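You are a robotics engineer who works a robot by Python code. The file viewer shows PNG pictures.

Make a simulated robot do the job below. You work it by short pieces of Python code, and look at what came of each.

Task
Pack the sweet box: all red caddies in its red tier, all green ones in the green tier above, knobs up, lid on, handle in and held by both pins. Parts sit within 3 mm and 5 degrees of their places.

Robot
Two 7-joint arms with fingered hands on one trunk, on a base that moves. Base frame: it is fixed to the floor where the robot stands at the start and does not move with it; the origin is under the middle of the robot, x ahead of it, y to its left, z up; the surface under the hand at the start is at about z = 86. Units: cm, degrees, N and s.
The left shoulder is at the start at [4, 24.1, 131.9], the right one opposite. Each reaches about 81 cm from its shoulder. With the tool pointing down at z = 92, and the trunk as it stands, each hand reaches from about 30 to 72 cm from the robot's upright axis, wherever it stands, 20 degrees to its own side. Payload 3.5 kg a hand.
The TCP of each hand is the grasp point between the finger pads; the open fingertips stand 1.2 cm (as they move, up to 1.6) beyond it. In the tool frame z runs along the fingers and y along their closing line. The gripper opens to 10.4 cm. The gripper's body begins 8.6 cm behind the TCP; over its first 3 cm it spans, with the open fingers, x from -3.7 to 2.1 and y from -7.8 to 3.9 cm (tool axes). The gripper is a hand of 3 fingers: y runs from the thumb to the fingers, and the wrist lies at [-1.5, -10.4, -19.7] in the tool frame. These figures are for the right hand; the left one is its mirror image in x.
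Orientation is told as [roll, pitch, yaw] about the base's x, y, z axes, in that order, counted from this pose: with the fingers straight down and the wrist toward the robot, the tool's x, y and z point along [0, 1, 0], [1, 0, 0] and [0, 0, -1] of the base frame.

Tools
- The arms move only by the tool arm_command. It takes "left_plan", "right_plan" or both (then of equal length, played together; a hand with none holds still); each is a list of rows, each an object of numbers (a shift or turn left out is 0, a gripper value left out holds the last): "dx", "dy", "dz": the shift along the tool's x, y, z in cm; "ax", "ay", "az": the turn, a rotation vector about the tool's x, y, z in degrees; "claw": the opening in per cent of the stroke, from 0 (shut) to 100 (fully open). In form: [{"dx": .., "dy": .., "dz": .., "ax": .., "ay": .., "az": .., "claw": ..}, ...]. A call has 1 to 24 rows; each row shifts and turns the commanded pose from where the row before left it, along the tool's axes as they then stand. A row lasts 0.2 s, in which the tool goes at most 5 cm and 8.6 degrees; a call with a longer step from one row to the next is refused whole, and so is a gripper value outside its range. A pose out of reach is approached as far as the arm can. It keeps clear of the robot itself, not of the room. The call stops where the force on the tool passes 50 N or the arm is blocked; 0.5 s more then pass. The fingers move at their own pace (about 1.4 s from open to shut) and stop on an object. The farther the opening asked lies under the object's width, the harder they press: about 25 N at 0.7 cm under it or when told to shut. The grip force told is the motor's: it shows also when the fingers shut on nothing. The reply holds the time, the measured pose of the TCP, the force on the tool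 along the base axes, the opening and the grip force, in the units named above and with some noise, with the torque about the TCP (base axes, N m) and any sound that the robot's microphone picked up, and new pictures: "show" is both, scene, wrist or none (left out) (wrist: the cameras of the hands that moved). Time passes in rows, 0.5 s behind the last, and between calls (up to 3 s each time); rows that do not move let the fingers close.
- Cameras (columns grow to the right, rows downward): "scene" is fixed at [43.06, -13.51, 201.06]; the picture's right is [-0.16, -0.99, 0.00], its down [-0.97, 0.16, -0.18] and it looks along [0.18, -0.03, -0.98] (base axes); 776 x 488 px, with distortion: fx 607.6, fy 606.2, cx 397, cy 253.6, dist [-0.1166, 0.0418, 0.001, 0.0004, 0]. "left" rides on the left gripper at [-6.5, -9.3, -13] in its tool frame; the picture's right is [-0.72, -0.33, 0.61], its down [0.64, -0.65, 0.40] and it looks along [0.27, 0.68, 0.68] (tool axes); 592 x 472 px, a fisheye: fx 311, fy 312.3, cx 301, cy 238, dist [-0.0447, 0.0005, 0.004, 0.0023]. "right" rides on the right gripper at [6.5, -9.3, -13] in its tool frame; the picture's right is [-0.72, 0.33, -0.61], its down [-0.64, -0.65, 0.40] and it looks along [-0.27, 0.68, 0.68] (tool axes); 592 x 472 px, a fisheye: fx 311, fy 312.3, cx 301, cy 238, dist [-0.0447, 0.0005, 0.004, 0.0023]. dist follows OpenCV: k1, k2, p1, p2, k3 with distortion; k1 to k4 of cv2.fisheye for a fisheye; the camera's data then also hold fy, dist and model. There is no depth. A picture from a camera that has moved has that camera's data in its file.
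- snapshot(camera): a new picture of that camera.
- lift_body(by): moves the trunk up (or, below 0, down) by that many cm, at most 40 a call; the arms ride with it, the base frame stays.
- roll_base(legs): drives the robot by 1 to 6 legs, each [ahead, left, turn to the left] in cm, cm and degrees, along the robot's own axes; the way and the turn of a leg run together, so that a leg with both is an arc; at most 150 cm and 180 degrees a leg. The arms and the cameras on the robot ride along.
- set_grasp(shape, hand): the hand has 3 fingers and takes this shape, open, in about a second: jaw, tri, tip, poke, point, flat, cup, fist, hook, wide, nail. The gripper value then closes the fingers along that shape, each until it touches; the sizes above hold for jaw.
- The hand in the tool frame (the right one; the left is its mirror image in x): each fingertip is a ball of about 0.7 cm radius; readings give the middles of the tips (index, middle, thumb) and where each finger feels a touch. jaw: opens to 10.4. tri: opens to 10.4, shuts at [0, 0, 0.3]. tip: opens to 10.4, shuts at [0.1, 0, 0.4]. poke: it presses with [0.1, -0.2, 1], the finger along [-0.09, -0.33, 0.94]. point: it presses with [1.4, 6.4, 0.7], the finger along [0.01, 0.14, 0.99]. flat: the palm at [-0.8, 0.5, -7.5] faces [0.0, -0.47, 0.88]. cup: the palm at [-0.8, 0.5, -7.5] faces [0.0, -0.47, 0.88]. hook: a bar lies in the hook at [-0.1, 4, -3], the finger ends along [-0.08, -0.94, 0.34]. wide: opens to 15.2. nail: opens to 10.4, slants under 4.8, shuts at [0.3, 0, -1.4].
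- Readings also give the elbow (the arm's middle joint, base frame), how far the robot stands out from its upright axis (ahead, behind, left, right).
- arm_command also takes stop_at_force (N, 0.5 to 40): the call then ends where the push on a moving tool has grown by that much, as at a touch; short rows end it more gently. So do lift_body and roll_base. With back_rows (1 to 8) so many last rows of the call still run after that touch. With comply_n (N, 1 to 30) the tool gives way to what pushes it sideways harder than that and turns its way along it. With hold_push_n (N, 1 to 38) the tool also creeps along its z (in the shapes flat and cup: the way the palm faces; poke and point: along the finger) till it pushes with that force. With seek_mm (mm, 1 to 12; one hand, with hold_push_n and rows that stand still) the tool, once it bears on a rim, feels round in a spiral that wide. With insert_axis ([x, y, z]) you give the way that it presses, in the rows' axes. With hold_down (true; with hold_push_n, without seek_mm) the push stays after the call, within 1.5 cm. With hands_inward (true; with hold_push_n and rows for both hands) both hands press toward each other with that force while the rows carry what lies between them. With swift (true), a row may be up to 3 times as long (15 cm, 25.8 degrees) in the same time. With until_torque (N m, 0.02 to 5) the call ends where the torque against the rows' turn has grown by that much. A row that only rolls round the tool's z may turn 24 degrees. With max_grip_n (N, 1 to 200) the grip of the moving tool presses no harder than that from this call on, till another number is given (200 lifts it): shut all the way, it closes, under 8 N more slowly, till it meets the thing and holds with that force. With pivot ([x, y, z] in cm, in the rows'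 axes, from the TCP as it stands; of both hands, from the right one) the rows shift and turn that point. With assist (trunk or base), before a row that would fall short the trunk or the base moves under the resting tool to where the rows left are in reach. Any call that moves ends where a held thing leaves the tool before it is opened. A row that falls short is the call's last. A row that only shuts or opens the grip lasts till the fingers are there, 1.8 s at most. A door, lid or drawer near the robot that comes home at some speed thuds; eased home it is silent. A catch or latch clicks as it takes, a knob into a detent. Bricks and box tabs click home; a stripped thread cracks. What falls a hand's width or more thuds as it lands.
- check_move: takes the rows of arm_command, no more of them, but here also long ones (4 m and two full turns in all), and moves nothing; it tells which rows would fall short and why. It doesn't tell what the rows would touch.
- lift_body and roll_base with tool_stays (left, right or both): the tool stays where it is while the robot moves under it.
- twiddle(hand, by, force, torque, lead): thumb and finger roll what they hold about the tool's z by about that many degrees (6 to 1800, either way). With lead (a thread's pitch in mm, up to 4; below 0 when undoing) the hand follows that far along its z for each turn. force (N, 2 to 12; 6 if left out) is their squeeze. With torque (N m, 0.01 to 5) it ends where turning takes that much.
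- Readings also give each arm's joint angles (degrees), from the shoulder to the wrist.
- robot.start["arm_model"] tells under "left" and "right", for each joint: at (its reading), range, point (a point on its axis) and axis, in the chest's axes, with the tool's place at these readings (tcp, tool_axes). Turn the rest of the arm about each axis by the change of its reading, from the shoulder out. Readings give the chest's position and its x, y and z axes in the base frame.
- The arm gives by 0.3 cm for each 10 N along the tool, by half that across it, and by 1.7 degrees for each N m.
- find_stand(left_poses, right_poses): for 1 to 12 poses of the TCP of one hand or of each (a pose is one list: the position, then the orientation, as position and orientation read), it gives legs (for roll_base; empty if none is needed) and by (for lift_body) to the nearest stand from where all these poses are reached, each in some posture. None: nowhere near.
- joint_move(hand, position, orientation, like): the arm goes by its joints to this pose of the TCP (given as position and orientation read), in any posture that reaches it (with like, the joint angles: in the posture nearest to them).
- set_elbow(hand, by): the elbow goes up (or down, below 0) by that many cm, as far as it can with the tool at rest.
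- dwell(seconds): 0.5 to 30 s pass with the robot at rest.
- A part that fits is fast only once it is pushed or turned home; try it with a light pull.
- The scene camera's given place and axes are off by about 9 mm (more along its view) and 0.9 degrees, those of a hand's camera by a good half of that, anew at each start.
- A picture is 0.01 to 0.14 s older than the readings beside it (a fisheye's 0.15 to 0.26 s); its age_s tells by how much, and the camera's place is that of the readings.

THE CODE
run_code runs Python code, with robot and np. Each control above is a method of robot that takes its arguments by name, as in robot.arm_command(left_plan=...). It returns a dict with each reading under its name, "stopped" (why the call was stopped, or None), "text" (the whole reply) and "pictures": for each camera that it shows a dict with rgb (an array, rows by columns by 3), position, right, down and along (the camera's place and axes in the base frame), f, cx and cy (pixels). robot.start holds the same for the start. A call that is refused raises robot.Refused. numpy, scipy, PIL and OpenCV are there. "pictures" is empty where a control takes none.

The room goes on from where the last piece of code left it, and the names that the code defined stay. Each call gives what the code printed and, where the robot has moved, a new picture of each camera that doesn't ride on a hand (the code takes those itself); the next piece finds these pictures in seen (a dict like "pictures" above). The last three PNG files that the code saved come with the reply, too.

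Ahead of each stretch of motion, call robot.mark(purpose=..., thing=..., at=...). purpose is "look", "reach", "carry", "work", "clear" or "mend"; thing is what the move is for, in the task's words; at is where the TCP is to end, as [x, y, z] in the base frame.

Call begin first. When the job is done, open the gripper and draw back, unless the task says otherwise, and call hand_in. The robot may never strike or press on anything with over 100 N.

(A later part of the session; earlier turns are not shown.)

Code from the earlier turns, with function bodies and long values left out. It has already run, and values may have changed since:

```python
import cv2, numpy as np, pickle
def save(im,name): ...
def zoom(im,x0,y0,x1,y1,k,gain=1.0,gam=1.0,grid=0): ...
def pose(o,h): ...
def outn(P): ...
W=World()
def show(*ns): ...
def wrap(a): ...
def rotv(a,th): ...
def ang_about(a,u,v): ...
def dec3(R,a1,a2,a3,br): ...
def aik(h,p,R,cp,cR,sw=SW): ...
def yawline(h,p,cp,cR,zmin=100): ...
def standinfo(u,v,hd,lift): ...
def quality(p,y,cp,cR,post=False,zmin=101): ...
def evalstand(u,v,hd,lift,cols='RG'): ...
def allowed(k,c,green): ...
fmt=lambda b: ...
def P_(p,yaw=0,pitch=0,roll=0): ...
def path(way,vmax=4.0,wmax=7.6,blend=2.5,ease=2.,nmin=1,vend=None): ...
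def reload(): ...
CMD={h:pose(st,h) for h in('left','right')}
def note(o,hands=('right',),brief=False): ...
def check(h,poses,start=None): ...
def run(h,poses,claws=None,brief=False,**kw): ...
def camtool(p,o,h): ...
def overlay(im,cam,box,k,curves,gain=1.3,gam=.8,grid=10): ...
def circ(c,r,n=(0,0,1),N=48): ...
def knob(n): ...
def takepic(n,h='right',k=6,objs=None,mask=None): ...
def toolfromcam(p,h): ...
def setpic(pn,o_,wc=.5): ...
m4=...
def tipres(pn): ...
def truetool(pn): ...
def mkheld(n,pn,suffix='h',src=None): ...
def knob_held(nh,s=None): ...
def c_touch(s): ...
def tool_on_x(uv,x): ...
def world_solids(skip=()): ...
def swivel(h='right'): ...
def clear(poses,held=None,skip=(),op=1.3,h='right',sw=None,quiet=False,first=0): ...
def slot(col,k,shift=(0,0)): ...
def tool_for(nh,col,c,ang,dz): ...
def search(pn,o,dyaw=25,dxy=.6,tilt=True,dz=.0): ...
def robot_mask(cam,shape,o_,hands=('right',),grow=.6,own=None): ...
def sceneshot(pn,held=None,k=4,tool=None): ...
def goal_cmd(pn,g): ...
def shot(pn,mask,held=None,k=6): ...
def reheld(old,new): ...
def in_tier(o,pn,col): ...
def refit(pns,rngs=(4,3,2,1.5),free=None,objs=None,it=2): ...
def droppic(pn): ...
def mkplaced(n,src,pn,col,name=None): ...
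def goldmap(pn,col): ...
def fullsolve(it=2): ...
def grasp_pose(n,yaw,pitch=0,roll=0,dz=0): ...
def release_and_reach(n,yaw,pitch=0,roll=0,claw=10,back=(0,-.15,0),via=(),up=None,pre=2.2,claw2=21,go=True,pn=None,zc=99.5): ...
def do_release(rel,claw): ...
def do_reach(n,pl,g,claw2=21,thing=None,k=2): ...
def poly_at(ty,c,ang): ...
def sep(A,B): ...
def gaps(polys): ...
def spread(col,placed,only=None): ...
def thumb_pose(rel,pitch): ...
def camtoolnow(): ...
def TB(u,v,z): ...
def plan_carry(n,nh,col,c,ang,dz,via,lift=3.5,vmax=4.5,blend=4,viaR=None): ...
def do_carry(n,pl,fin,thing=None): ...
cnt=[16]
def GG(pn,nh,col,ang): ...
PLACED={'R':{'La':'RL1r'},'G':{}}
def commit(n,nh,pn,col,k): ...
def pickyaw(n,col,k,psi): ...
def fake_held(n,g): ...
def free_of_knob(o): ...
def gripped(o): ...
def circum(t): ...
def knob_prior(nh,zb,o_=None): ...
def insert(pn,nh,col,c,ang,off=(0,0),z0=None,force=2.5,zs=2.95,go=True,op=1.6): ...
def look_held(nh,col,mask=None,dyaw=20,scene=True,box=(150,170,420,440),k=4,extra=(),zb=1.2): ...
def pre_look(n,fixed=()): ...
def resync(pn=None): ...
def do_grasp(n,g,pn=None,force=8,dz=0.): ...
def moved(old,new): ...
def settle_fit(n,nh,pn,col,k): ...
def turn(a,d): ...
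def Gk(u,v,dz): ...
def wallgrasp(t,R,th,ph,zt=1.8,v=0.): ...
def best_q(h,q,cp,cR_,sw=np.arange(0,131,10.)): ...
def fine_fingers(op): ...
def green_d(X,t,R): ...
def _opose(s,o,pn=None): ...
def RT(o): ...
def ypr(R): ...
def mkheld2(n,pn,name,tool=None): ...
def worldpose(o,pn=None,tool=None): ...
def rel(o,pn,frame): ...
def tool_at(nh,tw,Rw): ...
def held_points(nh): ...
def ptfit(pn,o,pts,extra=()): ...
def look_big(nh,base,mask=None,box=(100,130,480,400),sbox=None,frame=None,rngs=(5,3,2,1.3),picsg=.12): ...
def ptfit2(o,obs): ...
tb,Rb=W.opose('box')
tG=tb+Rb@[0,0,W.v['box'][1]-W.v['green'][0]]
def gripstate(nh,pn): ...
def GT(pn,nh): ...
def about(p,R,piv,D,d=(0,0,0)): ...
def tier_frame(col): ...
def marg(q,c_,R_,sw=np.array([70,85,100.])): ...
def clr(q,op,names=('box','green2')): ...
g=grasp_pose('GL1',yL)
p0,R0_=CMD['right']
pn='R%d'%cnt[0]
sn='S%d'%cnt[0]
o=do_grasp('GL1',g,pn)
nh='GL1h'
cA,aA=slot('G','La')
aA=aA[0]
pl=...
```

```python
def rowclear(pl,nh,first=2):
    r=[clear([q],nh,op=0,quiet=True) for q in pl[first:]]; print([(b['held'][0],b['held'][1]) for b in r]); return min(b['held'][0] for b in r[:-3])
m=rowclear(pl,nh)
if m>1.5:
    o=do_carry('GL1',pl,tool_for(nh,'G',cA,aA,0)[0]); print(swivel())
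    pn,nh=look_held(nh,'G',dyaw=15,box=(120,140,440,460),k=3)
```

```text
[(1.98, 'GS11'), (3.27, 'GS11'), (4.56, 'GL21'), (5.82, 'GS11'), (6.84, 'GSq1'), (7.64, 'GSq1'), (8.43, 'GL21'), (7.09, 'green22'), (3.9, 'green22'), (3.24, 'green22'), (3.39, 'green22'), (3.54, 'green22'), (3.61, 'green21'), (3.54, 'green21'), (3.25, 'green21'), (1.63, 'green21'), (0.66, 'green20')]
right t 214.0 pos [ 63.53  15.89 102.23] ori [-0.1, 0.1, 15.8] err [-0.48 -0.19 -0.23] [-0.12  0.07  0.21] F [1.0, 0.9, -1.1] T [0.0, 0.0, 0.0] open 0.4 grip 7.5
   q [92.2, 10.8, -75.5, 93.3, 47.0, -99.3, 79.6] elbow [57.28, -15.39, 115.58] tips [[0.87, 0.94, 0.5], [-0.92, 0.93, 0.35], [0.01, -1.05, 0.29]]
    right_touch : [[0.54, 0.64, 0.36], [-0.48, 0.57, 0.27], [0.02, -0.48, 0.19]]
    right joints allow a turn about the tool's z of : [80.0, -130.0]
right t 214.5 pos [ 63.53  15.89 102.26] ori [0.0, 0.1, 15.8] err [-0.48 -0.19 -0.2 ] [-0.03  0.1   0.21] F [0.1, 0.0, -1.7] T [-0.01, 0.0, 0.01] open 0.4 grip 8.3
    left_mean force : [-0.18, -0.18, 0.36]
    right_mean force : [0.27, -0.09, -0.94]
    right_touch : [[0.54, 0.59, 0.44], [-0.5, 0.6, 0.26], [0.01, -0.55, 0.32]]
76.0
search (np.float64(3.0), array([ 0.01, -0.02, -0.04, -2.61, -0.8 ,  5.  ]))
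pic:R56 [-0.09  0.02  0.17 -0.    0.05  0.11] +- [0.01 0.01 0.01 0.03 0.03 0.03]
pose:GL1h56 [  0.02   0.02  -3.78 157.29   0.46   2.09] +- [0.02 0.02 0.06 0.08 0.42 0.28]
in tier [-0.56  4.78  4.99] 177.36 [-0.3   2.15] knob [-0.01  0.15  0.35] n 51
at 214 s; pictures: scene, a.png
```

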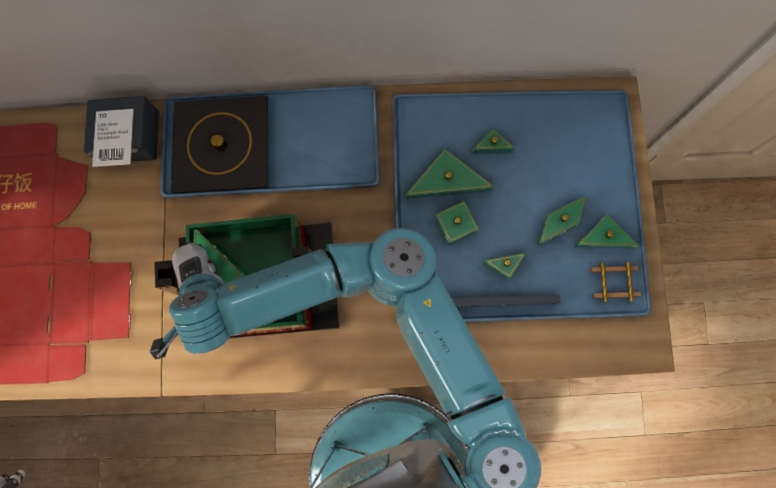

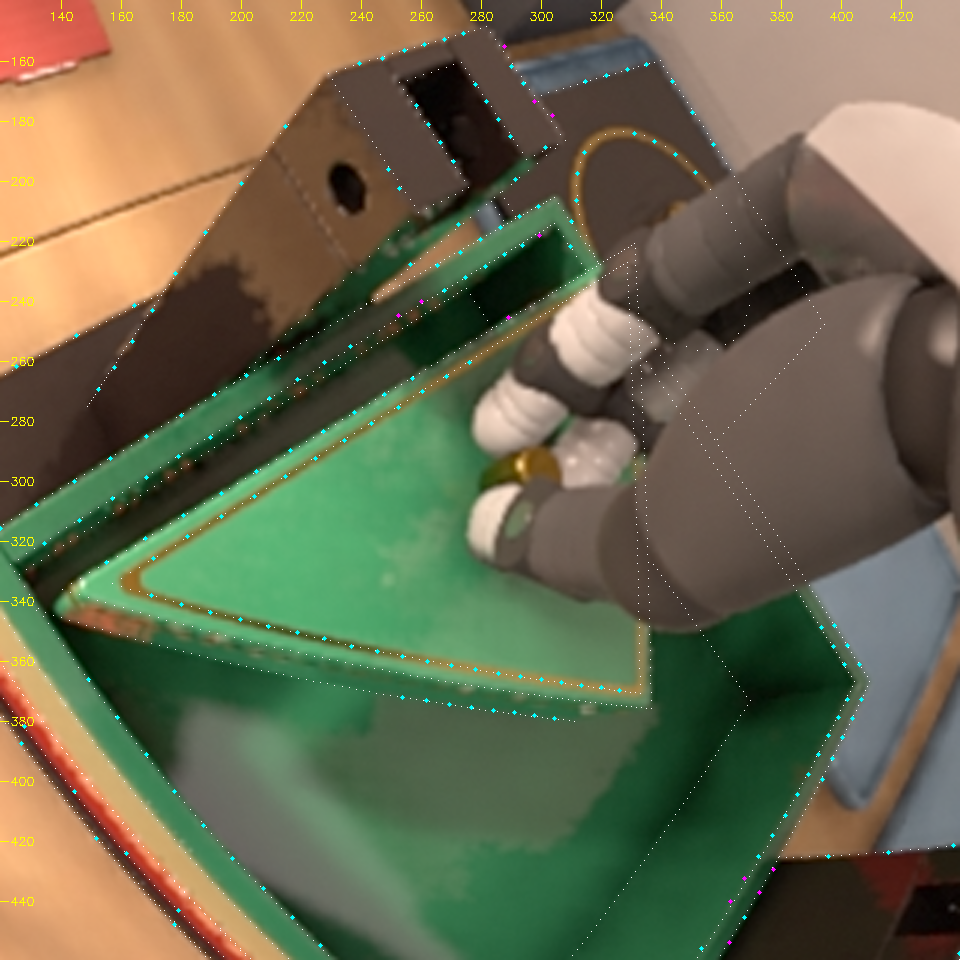

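```python
def lower(pn,nh,col,ang,pts,force=3,da=0,first_v=.45):
    G=GG(pn,nh,col,ang); pl=path([CMD['right'],G(*pts[0],da)],vmax=first_v,wmax=1.6,ease=0)+[G(*p,da) for p in pts[1:]]
    assert len(pl)<=24,len(pl)
    o=run('right',pl,stop_at_force=force,brief=True); o=robot.dwell(seconds=.5); note(o,brief=True); return o
def down(c,c1,z0,zs=(),zmid=1.45):
    c=np.array(c);c1=np.array(c1); n=int(np.ceil((z0-zmid)/.5))
    zz=list(zs) if len(zs) else list(np.linspace(z0,zmid,n+1))
    return [(*c1,z) for z in zz]+[(*(c1+(c-c1)*f),z) for f,z in((.4,1.),(.8,.6),(1,.35))]+[(*c,z) for z in(.2,.08,-.04,-.16,-.28,-.4)]
o=lower(pn,nh,'G',aA,[(0,5.2,4.9)]+down(cA,cA+[0,-.55],4.45))
pn,nh=look_held(nh,'G',dyaw=0,zb=1.28,box=(120,140,440,460),k=3)
```

```text
right t 218.8 pos [64.28 17.09 97.2 ] ori [-0.7, -2.3, 18.4] err [-0.25 -0.15  0.13] [-0.17 -0.24  0.17] F [-0.3, -0.8, 1.5] T [0.02, 0.0, 0.0] open 0.4 grip 7.7
    right_touch : [[0.54, 0.66, 0.46], [-0.51, 0.51, 0.28], [-0.01, -0.53, 0.27]]
    right joints allow a turn about the tool's z of : [80.0, -130.0]
    stopped in row 19 (right hand) : the force on the tool changed by as much as was asked; the commanded pose now lies on the row's line, as far along as the tool got
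   STOPPED: stopped in row 19 (right hand): the force on the tool changed by as much as was asked; the commanded pose now lies on the row's line, as far along as the tool got
right t 219.4 pos [64.29 17.1  97.18] ori [-0.7, -2.3, 18.4] err [ 0.01  0.01 -0.02] [0. 0. 0.] F [0.5, -0.9, 0.1] T [-0.01, -0.02, -0.01] open 0.49 grip 7.9
    left_mean force : [0.14, -0.36, 0.23]
    right_mean force : [0.15, 0.14, -0.03]
    right_touch : [[0.56, 0.58, 0.4], [-0.51, 0.62, 0.28], [0.0, -0.48, 0.22]]
pic:R57 [-0.1  -0.09  0.15  0.13 -0.05  0.17] +- [0.01 0.01 0.01 0.04 0.04 0.03]
pose:GL1h57 [  0.05   0.02  -3.81 157.68   1.26   2.35] +- [0.08 0.03 0.07 0.08 0.63 1.45]
in tier [0.19 6.08 0.01] -179.6 [0.65 0.4 ] knob [-0.06  0.19  0.37] n 37
at 219 s; pictures: scene, a.png
```

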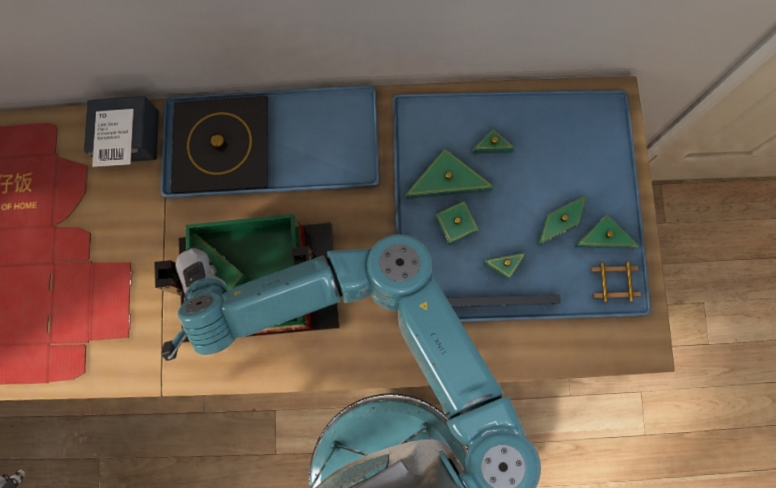

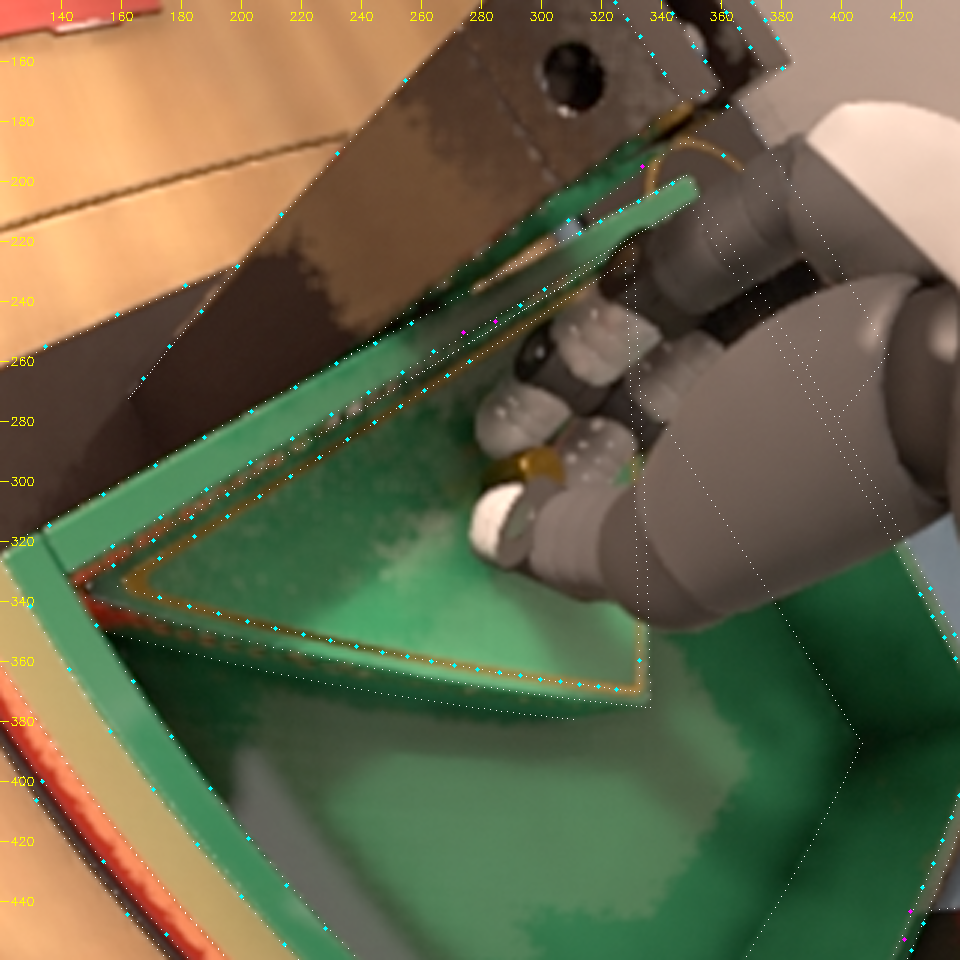

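```python
name=settle_fit('GL1',nh,pn,'G','La')
def slide(name,col,d,pn):
    resync(pn); t0,Rt=tier_frame(col); p0,R0_=CMD['right']; d=np.r_[d,0]
    o=run('right',[(p0+Rt@d*1.15,R0_)]*2,brief=True)
    for k in [k for k in W.obs if k[1]==name]: del W.obs[k]
    W.v['pose:'+name][:2]+=(Rt@d)[:2]; W.m['pose:'+name]=W.v['pose:'+name].copy()
t,y,_=in_tier(name,pn,'G'); d=cA+[0,.08]-t[:2]; print(d)
if np.linalg.norm(d)>.1: slide(name,'G',d,pn)
else: resync(pn)
yB=pickyaw('GL2','G','Lb',72)[0][0]; print(yB)
rel_,pl,g=release_and_reach('GL2',yB,back=(0,0,-.08),via=[TB(4,2,105),TB(11,-8,105.5),TB(14,-24,103)],zc=104.5)
o=do_release(rel_,17); print(free_of_knob(o))
```

```text
GL1p (array([0.22, 6.04, 0.  ]), np.float64(-179.70105395686824)) nominal (array([0.  , 6.01]), [180]) 36
[-0.22  0.05]
resync [-0.05 -0.01 -0.05]
right t 219.8 pos [63.96 17.19 97.21] ori [-0.7, -2.3, 18.4] err [-0.02  0.04  0.06] [ 0.03 -0.09  0.02] F [1.0, 0.8, -1.2] T [0.03, -0.02, 0.02] open 0.49 grip 8.3
    right_touch : [[0.56, 0.59, 0.39], [-0.52, 0.64, 0.38], [-0.02, -0.45, 0.18]]
    right joints allow a turn about the tool's z of : [80.0, -130.0]
67.6
rows 15
clear {'tips': (0.91, 'GL21', 14), 'hand': (0.83, 'box8', 1), 'arm': (9.29, 'box11', 1)} swivel 78.0 min joint margin 19
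check: every row is in reach
right t 221.2 pos [63.89 17.1  97.3 ] ori [-0.7, -2.3, 18.4] err [-0.09 -0.05  0.07] [ 0.03 -0.09  0.02] F [-0.9, -0.2, 1.0] T [0.0, -0.04, -0.02] open 1.63 grip 0.0
   q [87.7, 10.1, -80.4, 91.9, 40.7, -92.8, 79.8] elbow [56.61, -15.38, 113.19] tips [[0.84, 1.55, 0.52], [-0.87, 1.65, 0.44], [0.03, -1.74, 0.35]]
    right joints allow a turn about the tool's z of : [80.0, -130.0]
True
at 221 s; pictures: scene
```

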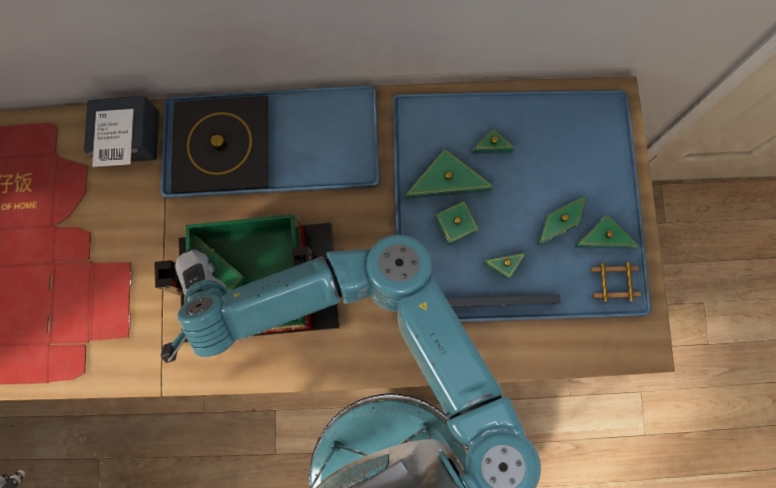

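```python
def pre_look(n,fixed=(),still=False):
    cnt[0]+=1; pn='R%d'%cnt[0]; sn='S%d'%cnt[0]
    if fixed:
        sceneshot(sn,k=6)
        for f in fixed:
            for k in [k for k in W.obs if k[1]==f]: del W.obs[k]
            W.obj[f]['fine']=True
            refit([sn],(2,1.3,1.1),free=['pose:'+f],objs=[f]); col=f[0]; k=[k for k,v in PLACED[col].items() if v==f][0]; t,y,_=in_tier(f,sn,col); c,a=slot(col,k)
            print(k,f,'dev',(t[:2]-c).round(2),'deg',wrap(y-np.array(a))[np.argmin(abs(wrap(y-np.array(a))))].round(1),len(W.obs[(sn,f)]['e']))
        save(W.draw(sn,(175,205,315,345),7,1.4,.75),'b.png')
    shot(pn,m4); W.sg['pic:'+pn][:]=.2; refit([pn],(4,2.5,1.5),free=['pic:'+pn,'pose:'+n]); show('pic:'+pn,'pose:'+n); return pn
o=do_reach('GL2',pl,g); print(swivel())
pn=pre_look('GL2',list(PLACED['G'].values()))
```

```text
right t 224.7 pos [ 77.34 -28.77  92.8 ] ori [0.2, -0.2, 67.6] err [ 0.08 -0.2  -0.  ] [0.26 0.11 0.  ] F [-0.1, -0.5, -0.4] T [0.02, 0.03, -0.01] open 2.19 grip 0.0
   q [65.7, 74.4, -58.9, 76.3, 111.2, -63.1, -53.4] elbow [47.86, -46.8, 114.2] tips [[0.9, 1.72, 0.45], [-0.86, 1.73, 0.36], [0.02, -1.85, 0.3]]
    right joints allow a turn about the tool's z of : [220.0, -60.0]
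86.0
La GL1p dev [-0.03  0.1 ] deg 0.9 35
pic:R58 [ 0.1  -0.24 -0.1  -0.02  0.08 -0.01] +- [0.01 0.01 0.01 0.03 0.03 0.02]
pose:GL2 [ 77.3 -28.4   0.  -94.4   0.    0. ] +- [0.   0.   0.   0.03 0.   0.  ]
at 225 s; pictures: scene, b.png
```

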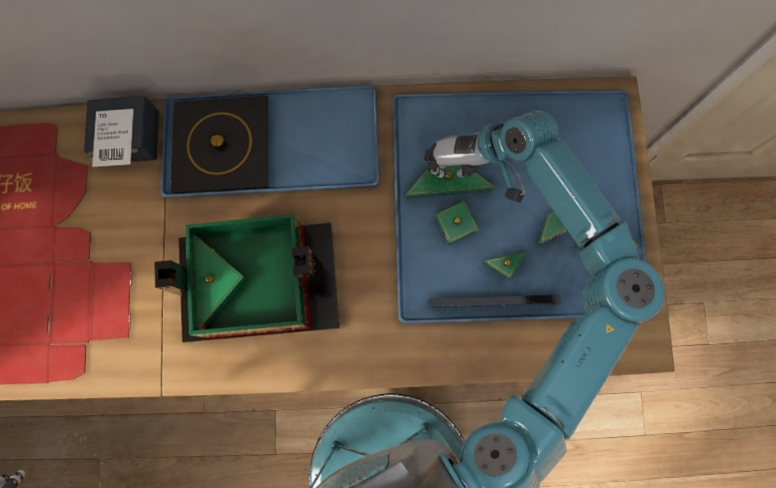

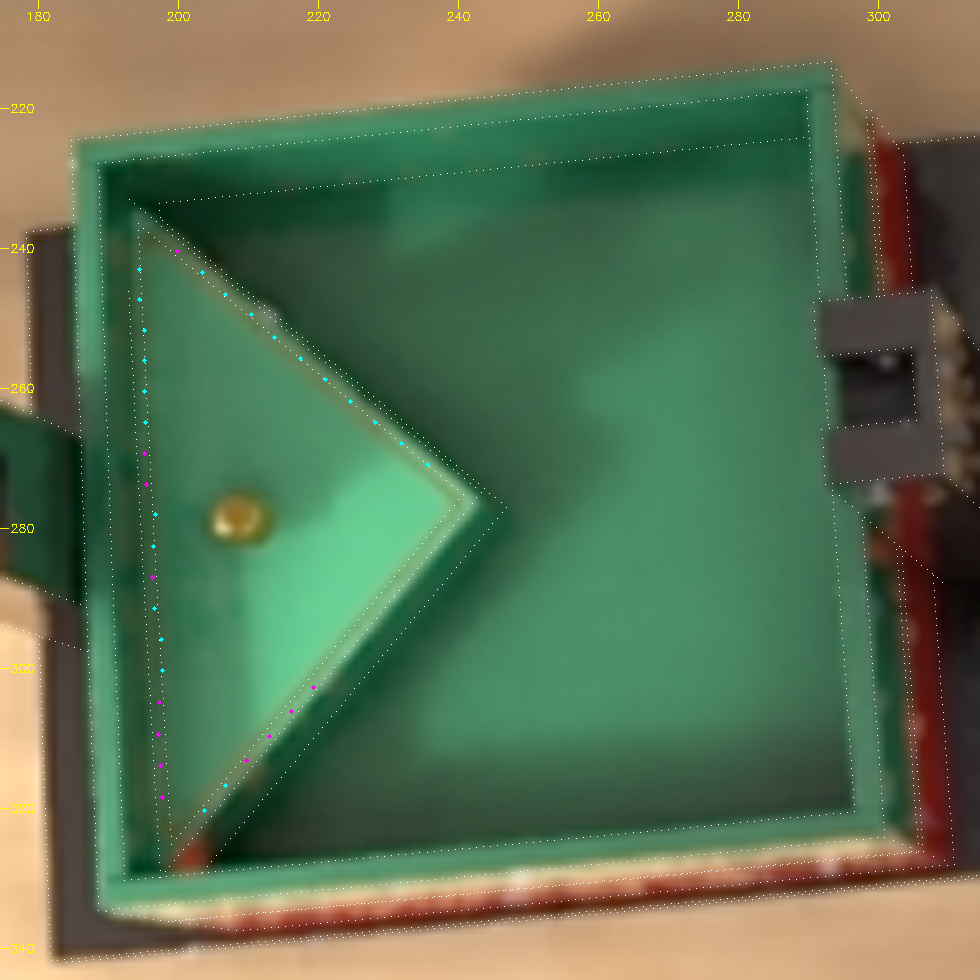

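```python
o=do_grasp('GL2',g,pn); print(gripped(o))
nh='GL2h'; cB,aB=slot('G','Lb'); aB=aB[0]
pl,hov=plan_carry('GL2',nh,'G',cB+[1.1,0.1],aB,5.4,[TB(16,-22,103),TB(14,-8,105.5),TB(7,0,105.5)],lift=4.5)
m=rowclear(pl,nh)
if m>1.5 and gripped(o):
    o=do_carry('GL2',pl,tool_for(nh,'G',cB,aB,0)[0]); print(swivel())
    pn,nh=look_held(nh,'G',dyaw=15,box=(120,140,440,460),k=3)
```

```text
resync [-0.01 -0.16  0.06]
right t 227.3 pos [ 77.35 -28.49  90.45] ori [0.1, 0.3, 67.7] err [ 0.09  0.08 -0.15] [-0.24  0.21  0.1 ] F [-0.2, 0.8, 0.6] T [-0.03, 0.03, -0.02] open 0.44 grip 6.0
   q [63.4, 73.0, -59.4, 75.3, 110.8, -60.6, -54.6] elbow [48.13, -46.65, 113.32] tips [[0.91, 0.77, 0.41], [-0.87, 0.77, 0.4], [0.0, -1.33, 0.29]]
    left_mean force : [-0.07, -0.05, 0.25]
    right_mean force : [-0.03, -0.17, -0.04]
    right_touch : [[0.54, 0.56, 0.41], [-0.49, 0.31, 0.48], [0.11, -0.7, 0.14]]
    right joints allow a turn about the tool's z of : [220.0, -60.0]
True
rows 16 hover [ 58.87  11.46 102.56] [ 0.    0.   67.65]
clear {'tips': (4.7, 'green20', 15), 'hand': (6.69, 'box7', 15), 'held': (0.73, 'green23', 15), 'arm': (13.11, 'box13', 15)} swivel 88.0 min joint margin 34
check: every row is in reach
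[(3.97, 'GSq0'), (4.93, 'GSq1'), (6.14, 'GSq1'), (5.34, 'green21'), (3.33, 'green22'), (3.35, 'green21'), (3.58, 'green21'), (3.62, 'green21'), (3.65, 'green21'), (1.86, 'box10'), (0.99, 'box6'), (2.43, 'box6'), (1.66, 'green23'), (0.73, 'green23')]
at 227 s; pictures: scene
```

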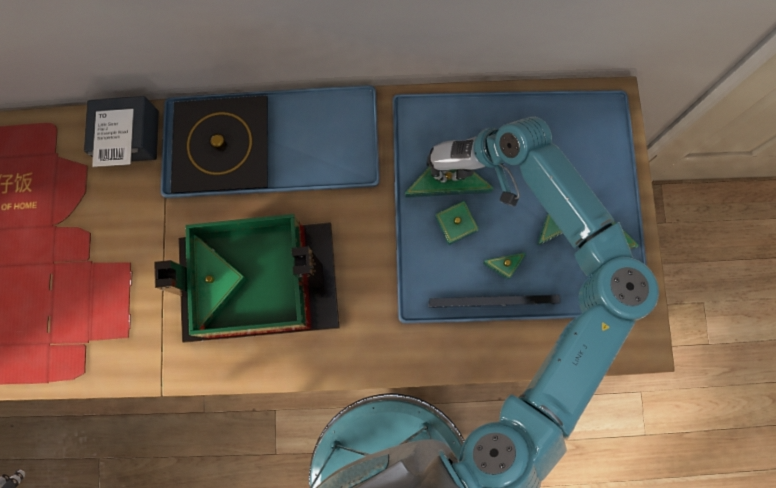

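```python
pl,hov=plan_carry('GL2',nh,'G',cB+[1.1,0.1],aB,5.4,[TB(11,-28,107),TB(2,-17,111),TB(-4.5,-4,111),TB(-4.9,0.2,109)],lift=4.5,blend=3)
m=rowclear(pl,nh); c=check('right',pl)
if m>1.5 and 'every row' in c['text']:
    o=do_carry('GL2',pl,tool_for(nh,'G',cB,aB,0)[0]); print(swivel())
    pn,nh=look_held(nh,'G',dyaw=15,box=(120,140,440,460),k=3)
```

```text
rows 16 hover [ 58.87  11.46 102.56] [ 0.    0.   67.65]
clear {'tips': (4.7, 'green20', 15), 'hand': (6.69, 'box7', 15), 'held': (0.65, 'box12', 7), 'arm': (13.11, 'box13', 15)} swivel 88.0 min joint margin 30
check: every row is in reach
[(3.76, 'GSq1'), (6.66, 'GSq1'), (9.73, 'GSq1'), (7.88, 'box10'), (3.8, 'box13'), (0.65, 'box12'), (1.72, 'box12'), (2.07, 'box11'), (2.06, 'box12'), (2.05, 'box11'), (3.36, 'box11'), (4.66, 'box6'), (1.8, 'green23'), (0.73, 'green23')]
check: every row is in reach
at 227 s; pictures: scene
```

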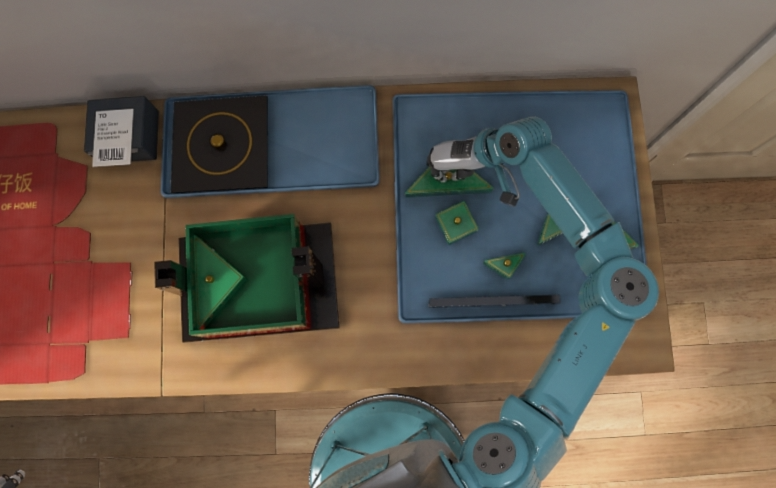

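```python
pl,hov=plan_carry('GL2',nh,'G',cB+[1.1,0.1],aB,5.4,[TB(12,-32,108),TB(5,-24,111.6),TB(-4.5,-4,111.6),TB(-4.9,0.2,109.5)],lift=4.5,blend=3)
m=rowclear(pl,nh); c=check('right',pl)
if m>1.9 and 'every row' in c['text']:
    o=do_carry('GL2',pl,tool_for(nh,'G',cB,aB,0)[0]); print(swivel())
    pn,nh=look_held(nh,'G',dyaw=15,box=(120,140,440,460),k=3)
```

```text
rows 17 hover [ 58.87  11.46 102.56] [ 0.    0.   67.65]
clear {'tips': (4.7, 'green20', 16), 'hand': (6.69, 'box7', 16), 'held': (0.73, 'green23', 16), 'arm': (13.11, 'box13', 16)} swivel 88.0 min joint margin 30
check: every row is in reach
[(4.03, 'GSq1'), (7.58, 'GSq1'), (11.19, 'GSq1'), (10.6, 'box13'), (6.75, 'box13'), (3.67, 'box12'), (2.67, 'box13'), (2.66, 'box13'), (2.69, 'box12'), (2.66, 'box13'), (2.63, 'box11'), (3.95, 'box11'), (4.65, 'box6'), (1.78, 'green23'), (0.73, 'green23')]
check: every row is in reach
right t 231.1 pos [ 58.78  11.56 102.38] ori [0.1, 0.3, 67.7] err [-0.09  0.1  -0.18] [-0.24  0.21  0.05] F [-1.4, 0.0, -1.0] T [0.01, -0.01, -0.01] open 0.36 grip 7.8
   q [89.7, 29.9, -72.3, 110.0, 67.7, -74.0, 33.3] elbow [58.33, -25.49, 115.02] tips [[0.91, 0.77, 0.41], [-0.95, 0.75, 0.41], [-0.04, -1.2, 0.28]]
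    right_touch : [[0.53, 0.56, 0.43], [-0.48, 0.39, 0.24], [0.16, -0.65, 0.34]]
    right joints allow a turn about the tool's z of : [170.0, -140.0]
right t 231.6 pos [ 58.79  11.54 102.4 ] ori [0.1, 0.3, 67.7] err [-0.08  0.08 -0.16] [-0.24  0.21  0.05] F [0.6, 0.1, -1.5] T [-0.01, -0.04, 0.01] open 0.36 grip 8.2
    left_mean force : [0.0, -0.41, -0.27]
    right_mean force : [-0.06, -0.06, -1.48]
    right_touch : [[0.58, 0.54, 0.4], [-0.48, 0.4, 0.35], [0.12, -0.59, 0.31]]
76.0
search (np.float64(3.26), array([-0.17, -0.08,  0.09, -1.69, -2.23, -7.02]))
pic:R59 [-0.24 -0.05  0.08  0.01  0.15  0.05] +- [0.01 0.02 0.01 0.05 0.03 0.03]
pose:GL2h59 [   0.12    0.06   -3.69 -165.55    0.52   -1.74] +- [0.02 0.01 0.05 0.19 0.27 0.44]
in tier [-5.17  0.26  5.29] -93.63 [ 1.59 -0.01] knob [0.03 0.01 0.26] n 58
at 232 s; pictures: scene, a.png
```

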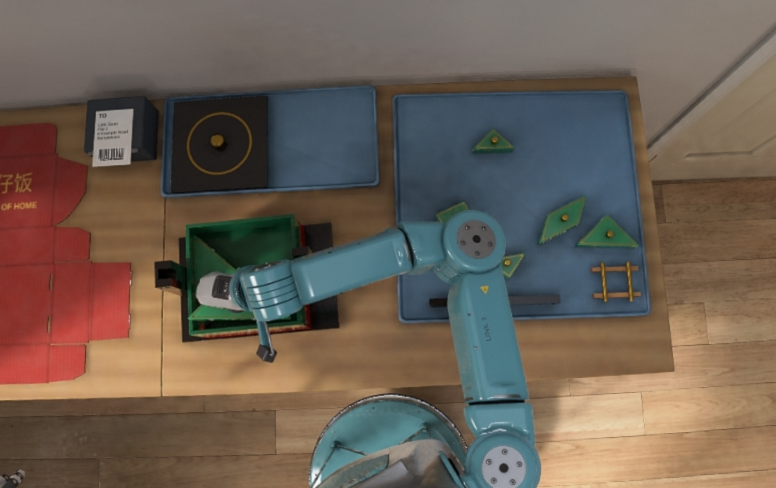

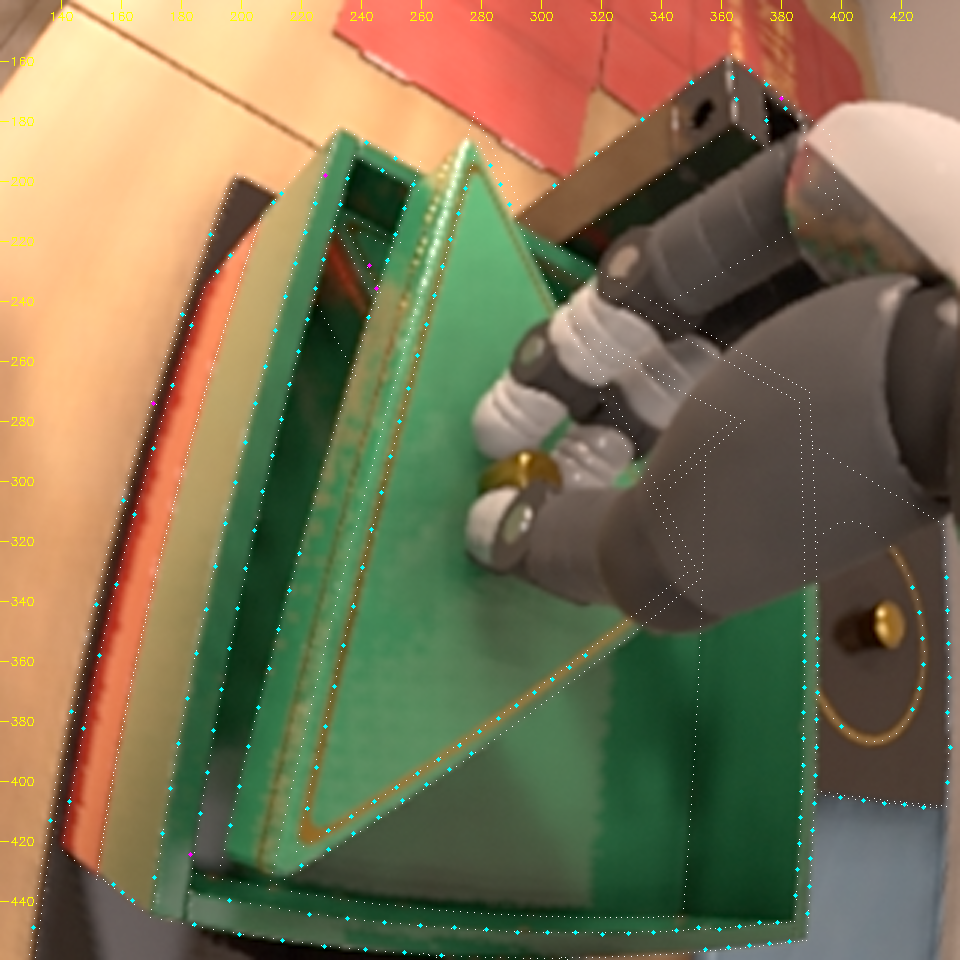

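```python
pts=[(-5.4,0,5.05),(-5.45,0,4.7),(-5.55,-.02,4.3),(-5.72,-.06,3.85),(-5.9,-.1,3.4),(-6.02,-.12,3.0),(-6.04,-.12,2.7),(-6.04,-.12,2.42),(-6.04,-.1,2.1),(-6.04,-.08,1.65),(-6.05,-.05,1.15),(-6.06,-.02,.7),(-6.07,0,.38)]+[(-6.07,0,z) for z in(.2,.08,-.04,-.16,-.28,-.4)]
o=lower(pn,nh,'G',aB,pts,da=-.4)
pn,nh=look_held(nh,'G',dyaw=0,zb=1.25,box=(120,140,440,460),k=3)
```

```text
right t 236.1 pos [57.96 11.53 97.15] ori [-0.7, 1.5, 70.7] err [0.   0.16 0.28] [-0.06 -0.2  -0.17] F [0.6, -1.2, 0.8] T [0.04, -0.01, 0.0] open 0.33 grip 8.4
    right_touch : [[0.53, 0.65, 0.55], [-0.47, 0.42, 0.33], [0.01, -0.72, 0.15]]
    right joints allow a turn about the tool's z of : [160.0, -170.0]
    stopped in row 20 (right hand) : the force on the tool changed by as much as was asked; the commanded pose now lies on the row's line, as far along as the tool got
   STOPPED: stopped in row 20 (right hand): the force on the tool changed by as much as was asked; the commanded pose now lies on the row's line, as far along as the tool got
right t 236.6 pos [57.95 11.53 97.16] ori [-0.7, 1.5, 70.7] err [-0.01  0.    0.01] [0. 0. 0.] F [-0.8, -0.4, 0.5] T [0.0, -0.02, 0.02] open 0.33 grip 7.9
    left_mean force : [0.06, -0.2, 0.16]
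    right_mean force : [0.27, -0.75, 0.68]
    right_touch : [[0.51, 0.48, 0.55], [-0.46, 0.45, 0.27], [0.08, -0.63, 0.15]]
pic:R60 [-0.17 -0.02  0.25  0.13  0.2  -0.07] +- [0.01 0.02 0.01 0.05 0.03 0.02]
pose:GL2h60 [   0.17   -0.     -3.84 -164.76   -0.22   -2.86] +- [0.06 0.06 0.06 0.34 0.97 0.84]
in tier [-5.81  0.16 -0.12] -89.74 [ 1.09 -1.35] knob [ 0.01 -0.    0.41] n 24
at 237 s; pictures: scene, a.png
```

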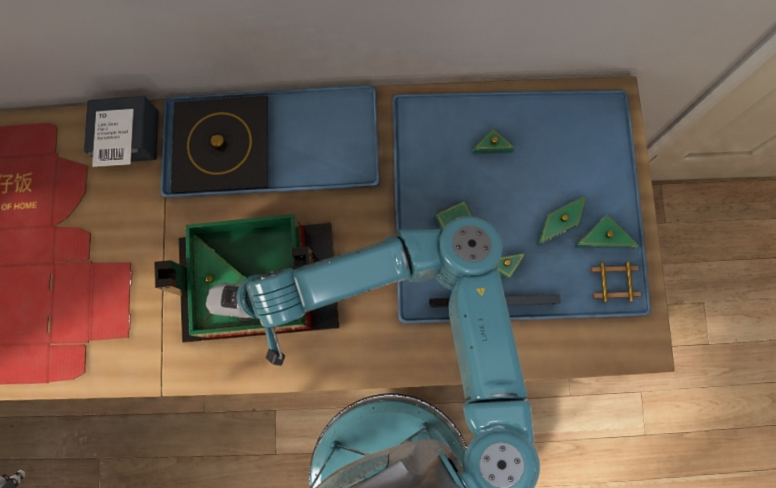

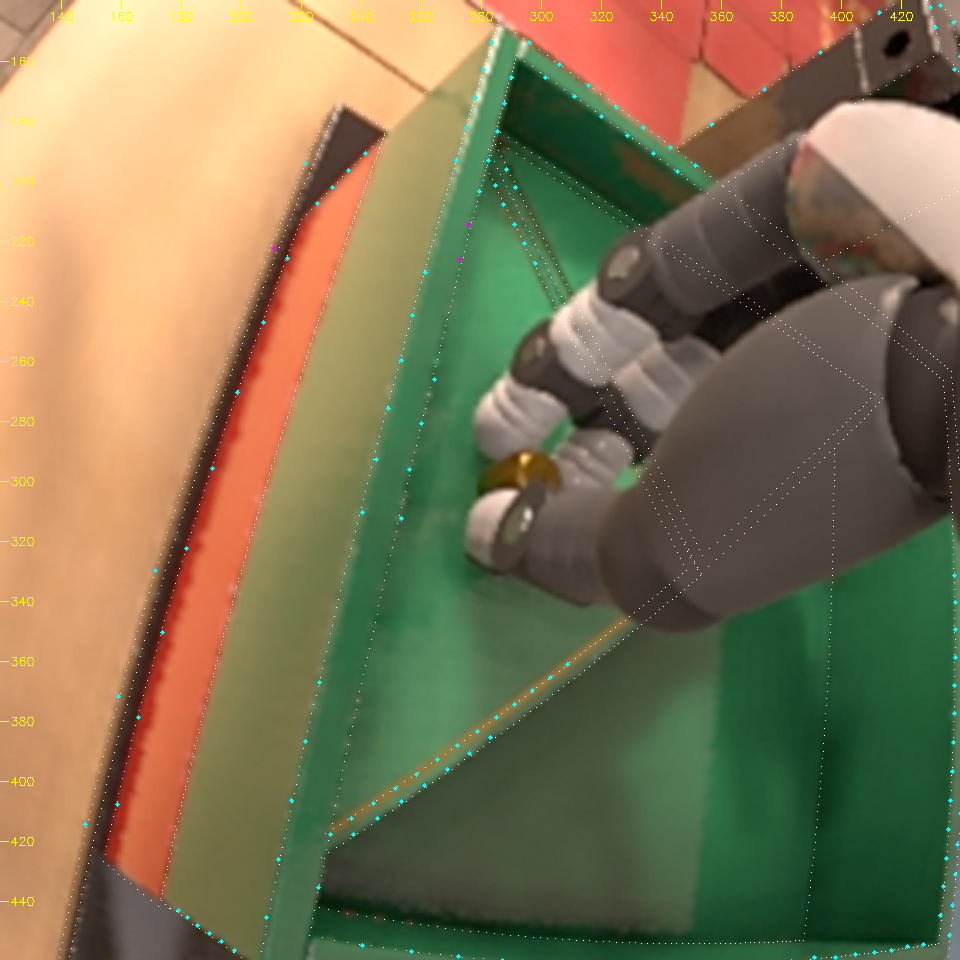

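```python
name=settle_fit('GL2',nh,pn,'G','Lb')
sn='S%d'%cnt[0]
W.obj['GL1p']['fine']=True; refit([pn],(1.5,1.2),free=['pose:GL1p'],objs=['GL1p']); print(in_tier('GL1p',pn,'G')[:2])
save(W.draw(pn,(200,150,400,450),4,1.5,.75,dots=False),'a.png')
save(zoom(W.pic[pn]['im'],260,160,330,260,10,1.8,.8,10),'b.png')
```

```text
GL2p (array([-5.95,  0.09,  0.  ]), np.float64(-90.28074255436321)) nominal (array([-6.01,  0.  ]), [-90]) 25
(array([-0.05,  6.09,  0.  ]), np.float64(-178.9390226465322))
at 237 s; pictures: a.png, b.png
```

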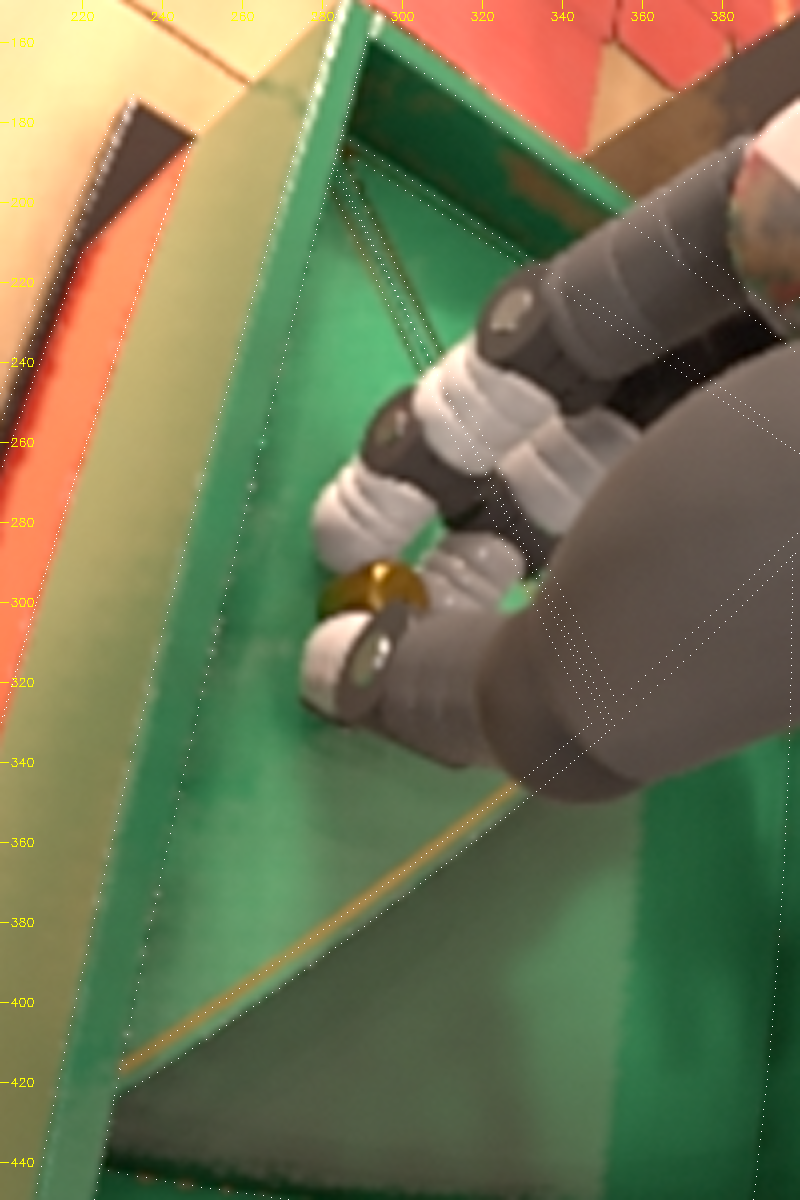

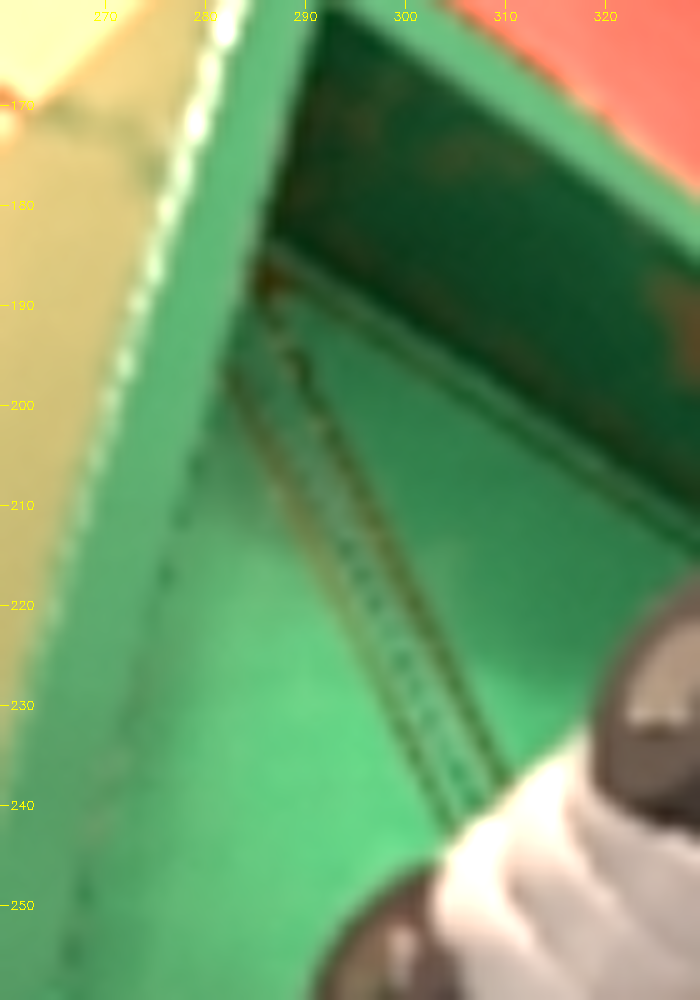

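```python
slide(name,'G',[-.14,-.07],pn)
cS,aS=slot('G','Se'); aS=aS[0]
for psi in(95,100,105,110,115):
    y=pickyaw('GS2','G','Se',psi)[0][0]; g=grasp_pose('GS2',y); fake_held('GS2',g)
    print(psi,y,[clr(tool_for('GS2h','G',cS,aS,0),op).round(2) for op in(None,1.0,1.3,1.6)])
ySe=pickyaw('GS2','G','Se',105)[0][0]
rel_,pl,g=release_and_reach('GS2',ySe,back=(0,0,-.08),via=[TB(-6.5,-5,106),TB(-7,-15,106.5),TB(-3,-36,103)],zc=104.5)
for q in pl[1:9]: print({k:v[:2] for k,v in clear([q],None,op=2.2,quiet=True).items()})
```

```text
resync [-0.03  0.06 -0.03]
right t 237.0 pos [57.78 11.51 97.13] ori [-0.7, 1.5, 70.7] err [ 0.02 -0.01  0.01] [ 0.07 -0.04  0.06] F [0.2, 0.2, 0.3] T [0.03, -0.01, -0.04] open 0.33 grip 8.2
    right_touch : [[0.51, 0.47, 0.48], [-0.49, 0.42, 0.29], [0.17, -0.68, 0.23]]
    right joints allow a turn about the tool's z of : [160.0, -170.0]
95 95.6 [array([ 3.28, -0.13]), array([ 3.29, -0.06]), array([ 3.29, -0.05]), array([ 3.29, -0.04])]
100 100.6 [array([ 3.28, -0.06]), array([3.31, 0.08]), array([3.31, 0.1 ]), array([3.32, 0.13])]
105 105.6 [array([ 3.29, -0.02]), array([3.33, 0.07]), array([3.34, 0.03]), array([ 3.35, -0.01])]
110 110.6 [array([ 3.3 , -0.06]), array([ 3.35, -0.11]), array([ 3.34, -0.17]), array([ 3.32, -0.22])]
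115 115.6 [array([ 3.31, -0.23]), array([ 3.32, -0.29]), array([ 3.31, -0.35]), array([ 3.29, -0.41])]
rows 15
clear {'tips': (0.91, 'GS21', 14), 'hand': (4.14, 'GS21', 14), 'arm': (11.6, 'box11', 1)} swivel 76.0 min joint margin 15
check: every row is in reach
{'tips': (3.32, 'GL2p1'), 'hand': (5.74, 'box7'), 'arm': (11.6, 'box11')}
{'tips': (5.88, 'box11'), 'hand': (6.4, 'box11'), 'arm': (15.01, 'box11')}
{'tips': (4.11, 'box11'), 'hand': (5.61, 'box11'), 'arm': (17.35, 'box11')}
{'tips': (2.94, 'box11'), 'hand': (4.85, 'box11'), 'arm': (19.23, 'box13')}
{'tips': (3.13, 'box13'), 'hand': (4.45, 'box13'), 'arm': (21.05, 'GSq1')}
{'tips': (4.77, 'box13'), 'hand': (5.07, 'box11'), 'arm': (20.59, 'GS21')}
{'tips': (8.24, 'box11'), 'hand': (8.21, 'box13'), 'arm': (20.13, 'GS21')}
{'tips': (12.18, 'GSq1'), 'hand': (12.2, 'box11'), 'arm': (19.7, 'GP1')}
at 237 s; pictures: scene
```

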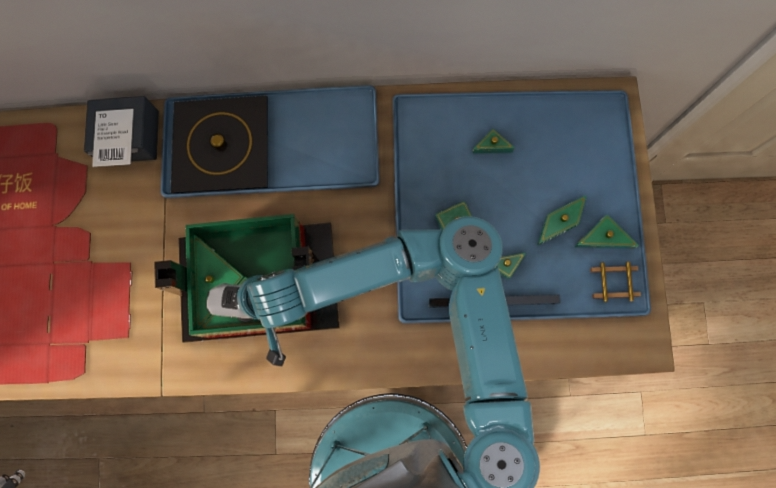

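```python
ySe=pickyaw('GS2','G','Se',102)[0][0]
g=grasp_pose('GS2',ySe,0,-4); fake_held('GS2',g); print([clr(tool_for('GS2h','G',cS,aS,0),op).round(2) for op in(None,1.0,1.3,1.6)])
rel_,pl,g=release_and_reach('GS2',ySe,0,-4,back=(0,0,-.08),via=[TB(-6.5,-5,106),TB(-7,-15,106.5),TB(-3,-36,103)],zc=104.5)
o=do_release(rel_,17); print(free_of_knob(o))
if free_of_knob(o):
    o=do_reach('GS2',pl,g); print(swivel())
    pn=pre_look('GS2',list(PLACED['G'].values()))
    save(W.draw(pn,(150,170,420,440),3,1.3,.75),'a.png')
```

```text
[array([ 3.33, -0.04]), array([3.33, 0.13]), array([3.33, 0.16]), array([3.33, 0.19])]
rows 15
clear {'tips': (0.86, 'GS21', 14), 'hand': (4.12, 'GS21', 14), 'arm': (11.6, 'box11', 1)} swivel 76.0 min joint margin 13
check: every row is in reach
right t 238.4 pos [57.78 11.5  97.13] ori [-0.7, 1.5, 70.7] err [ 0.02 -0.03 -0.07] [ 0.07 -0.04  0.06] F [0.5, -0.1, 0.8] T [-0.01, -0.01, 0.0] open 1.81 grip 0.0
   q [84.3, 29.9, -75.6, 110.7, 62.8, -70.6, 31.0] elbow [58.07, -25.8, 112.54] tips [[0.8, 1.75, 0.43], [-0.86, 1.57, 0.36], [0.06, -1.75, 0.27]]
    right_touch : [[1.19, 1.81, 1.21], None, None]
    right joints allow a turn about the tool's z of : [160.0, -170.0]
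True
right t 242.1 pos [ 59.22 -36.2   92.9 ] ori [-3.8, 0.0, 103.0] err [ 0.42 -0.05  0.09] [-0.04  0.2   0.4 ] F [0.5, 0.1, 0.0] T [0.0, 0.03, 0.01] open 2.05 grip 0.0
   q [66.6, 104.9, -76.0, 103.8, 133.3, -67.5, -97.1] elbow [36.12, -53.02, 121.3] tips [[0.85, 1.81, 0.4], [-0.93, 1.75, 0.42], [-0.01, -1.88, 0.27]]
    right joints allow a turn about the tool's z of : [70.0, -120.0]
108.0
La GL1p dev [-0.07  0.07] deg 0.6 41
Lb GL2p dev [ 0.04 -0.02] deg -0.6 37
pic:R61 [ 0.02 -0.16  0.09 -0.15 -0.13 -0.02] +- [0.02 0.02 0.02 0.04 0.04 0.04]
pose:GS2 [ 58.76 -35.97   0.    90.57   0.     0.  ] +- [0.   0.   0.   0.09 0.   0.  ]
at 242 s; pictures: scene, b.png, a.png
```

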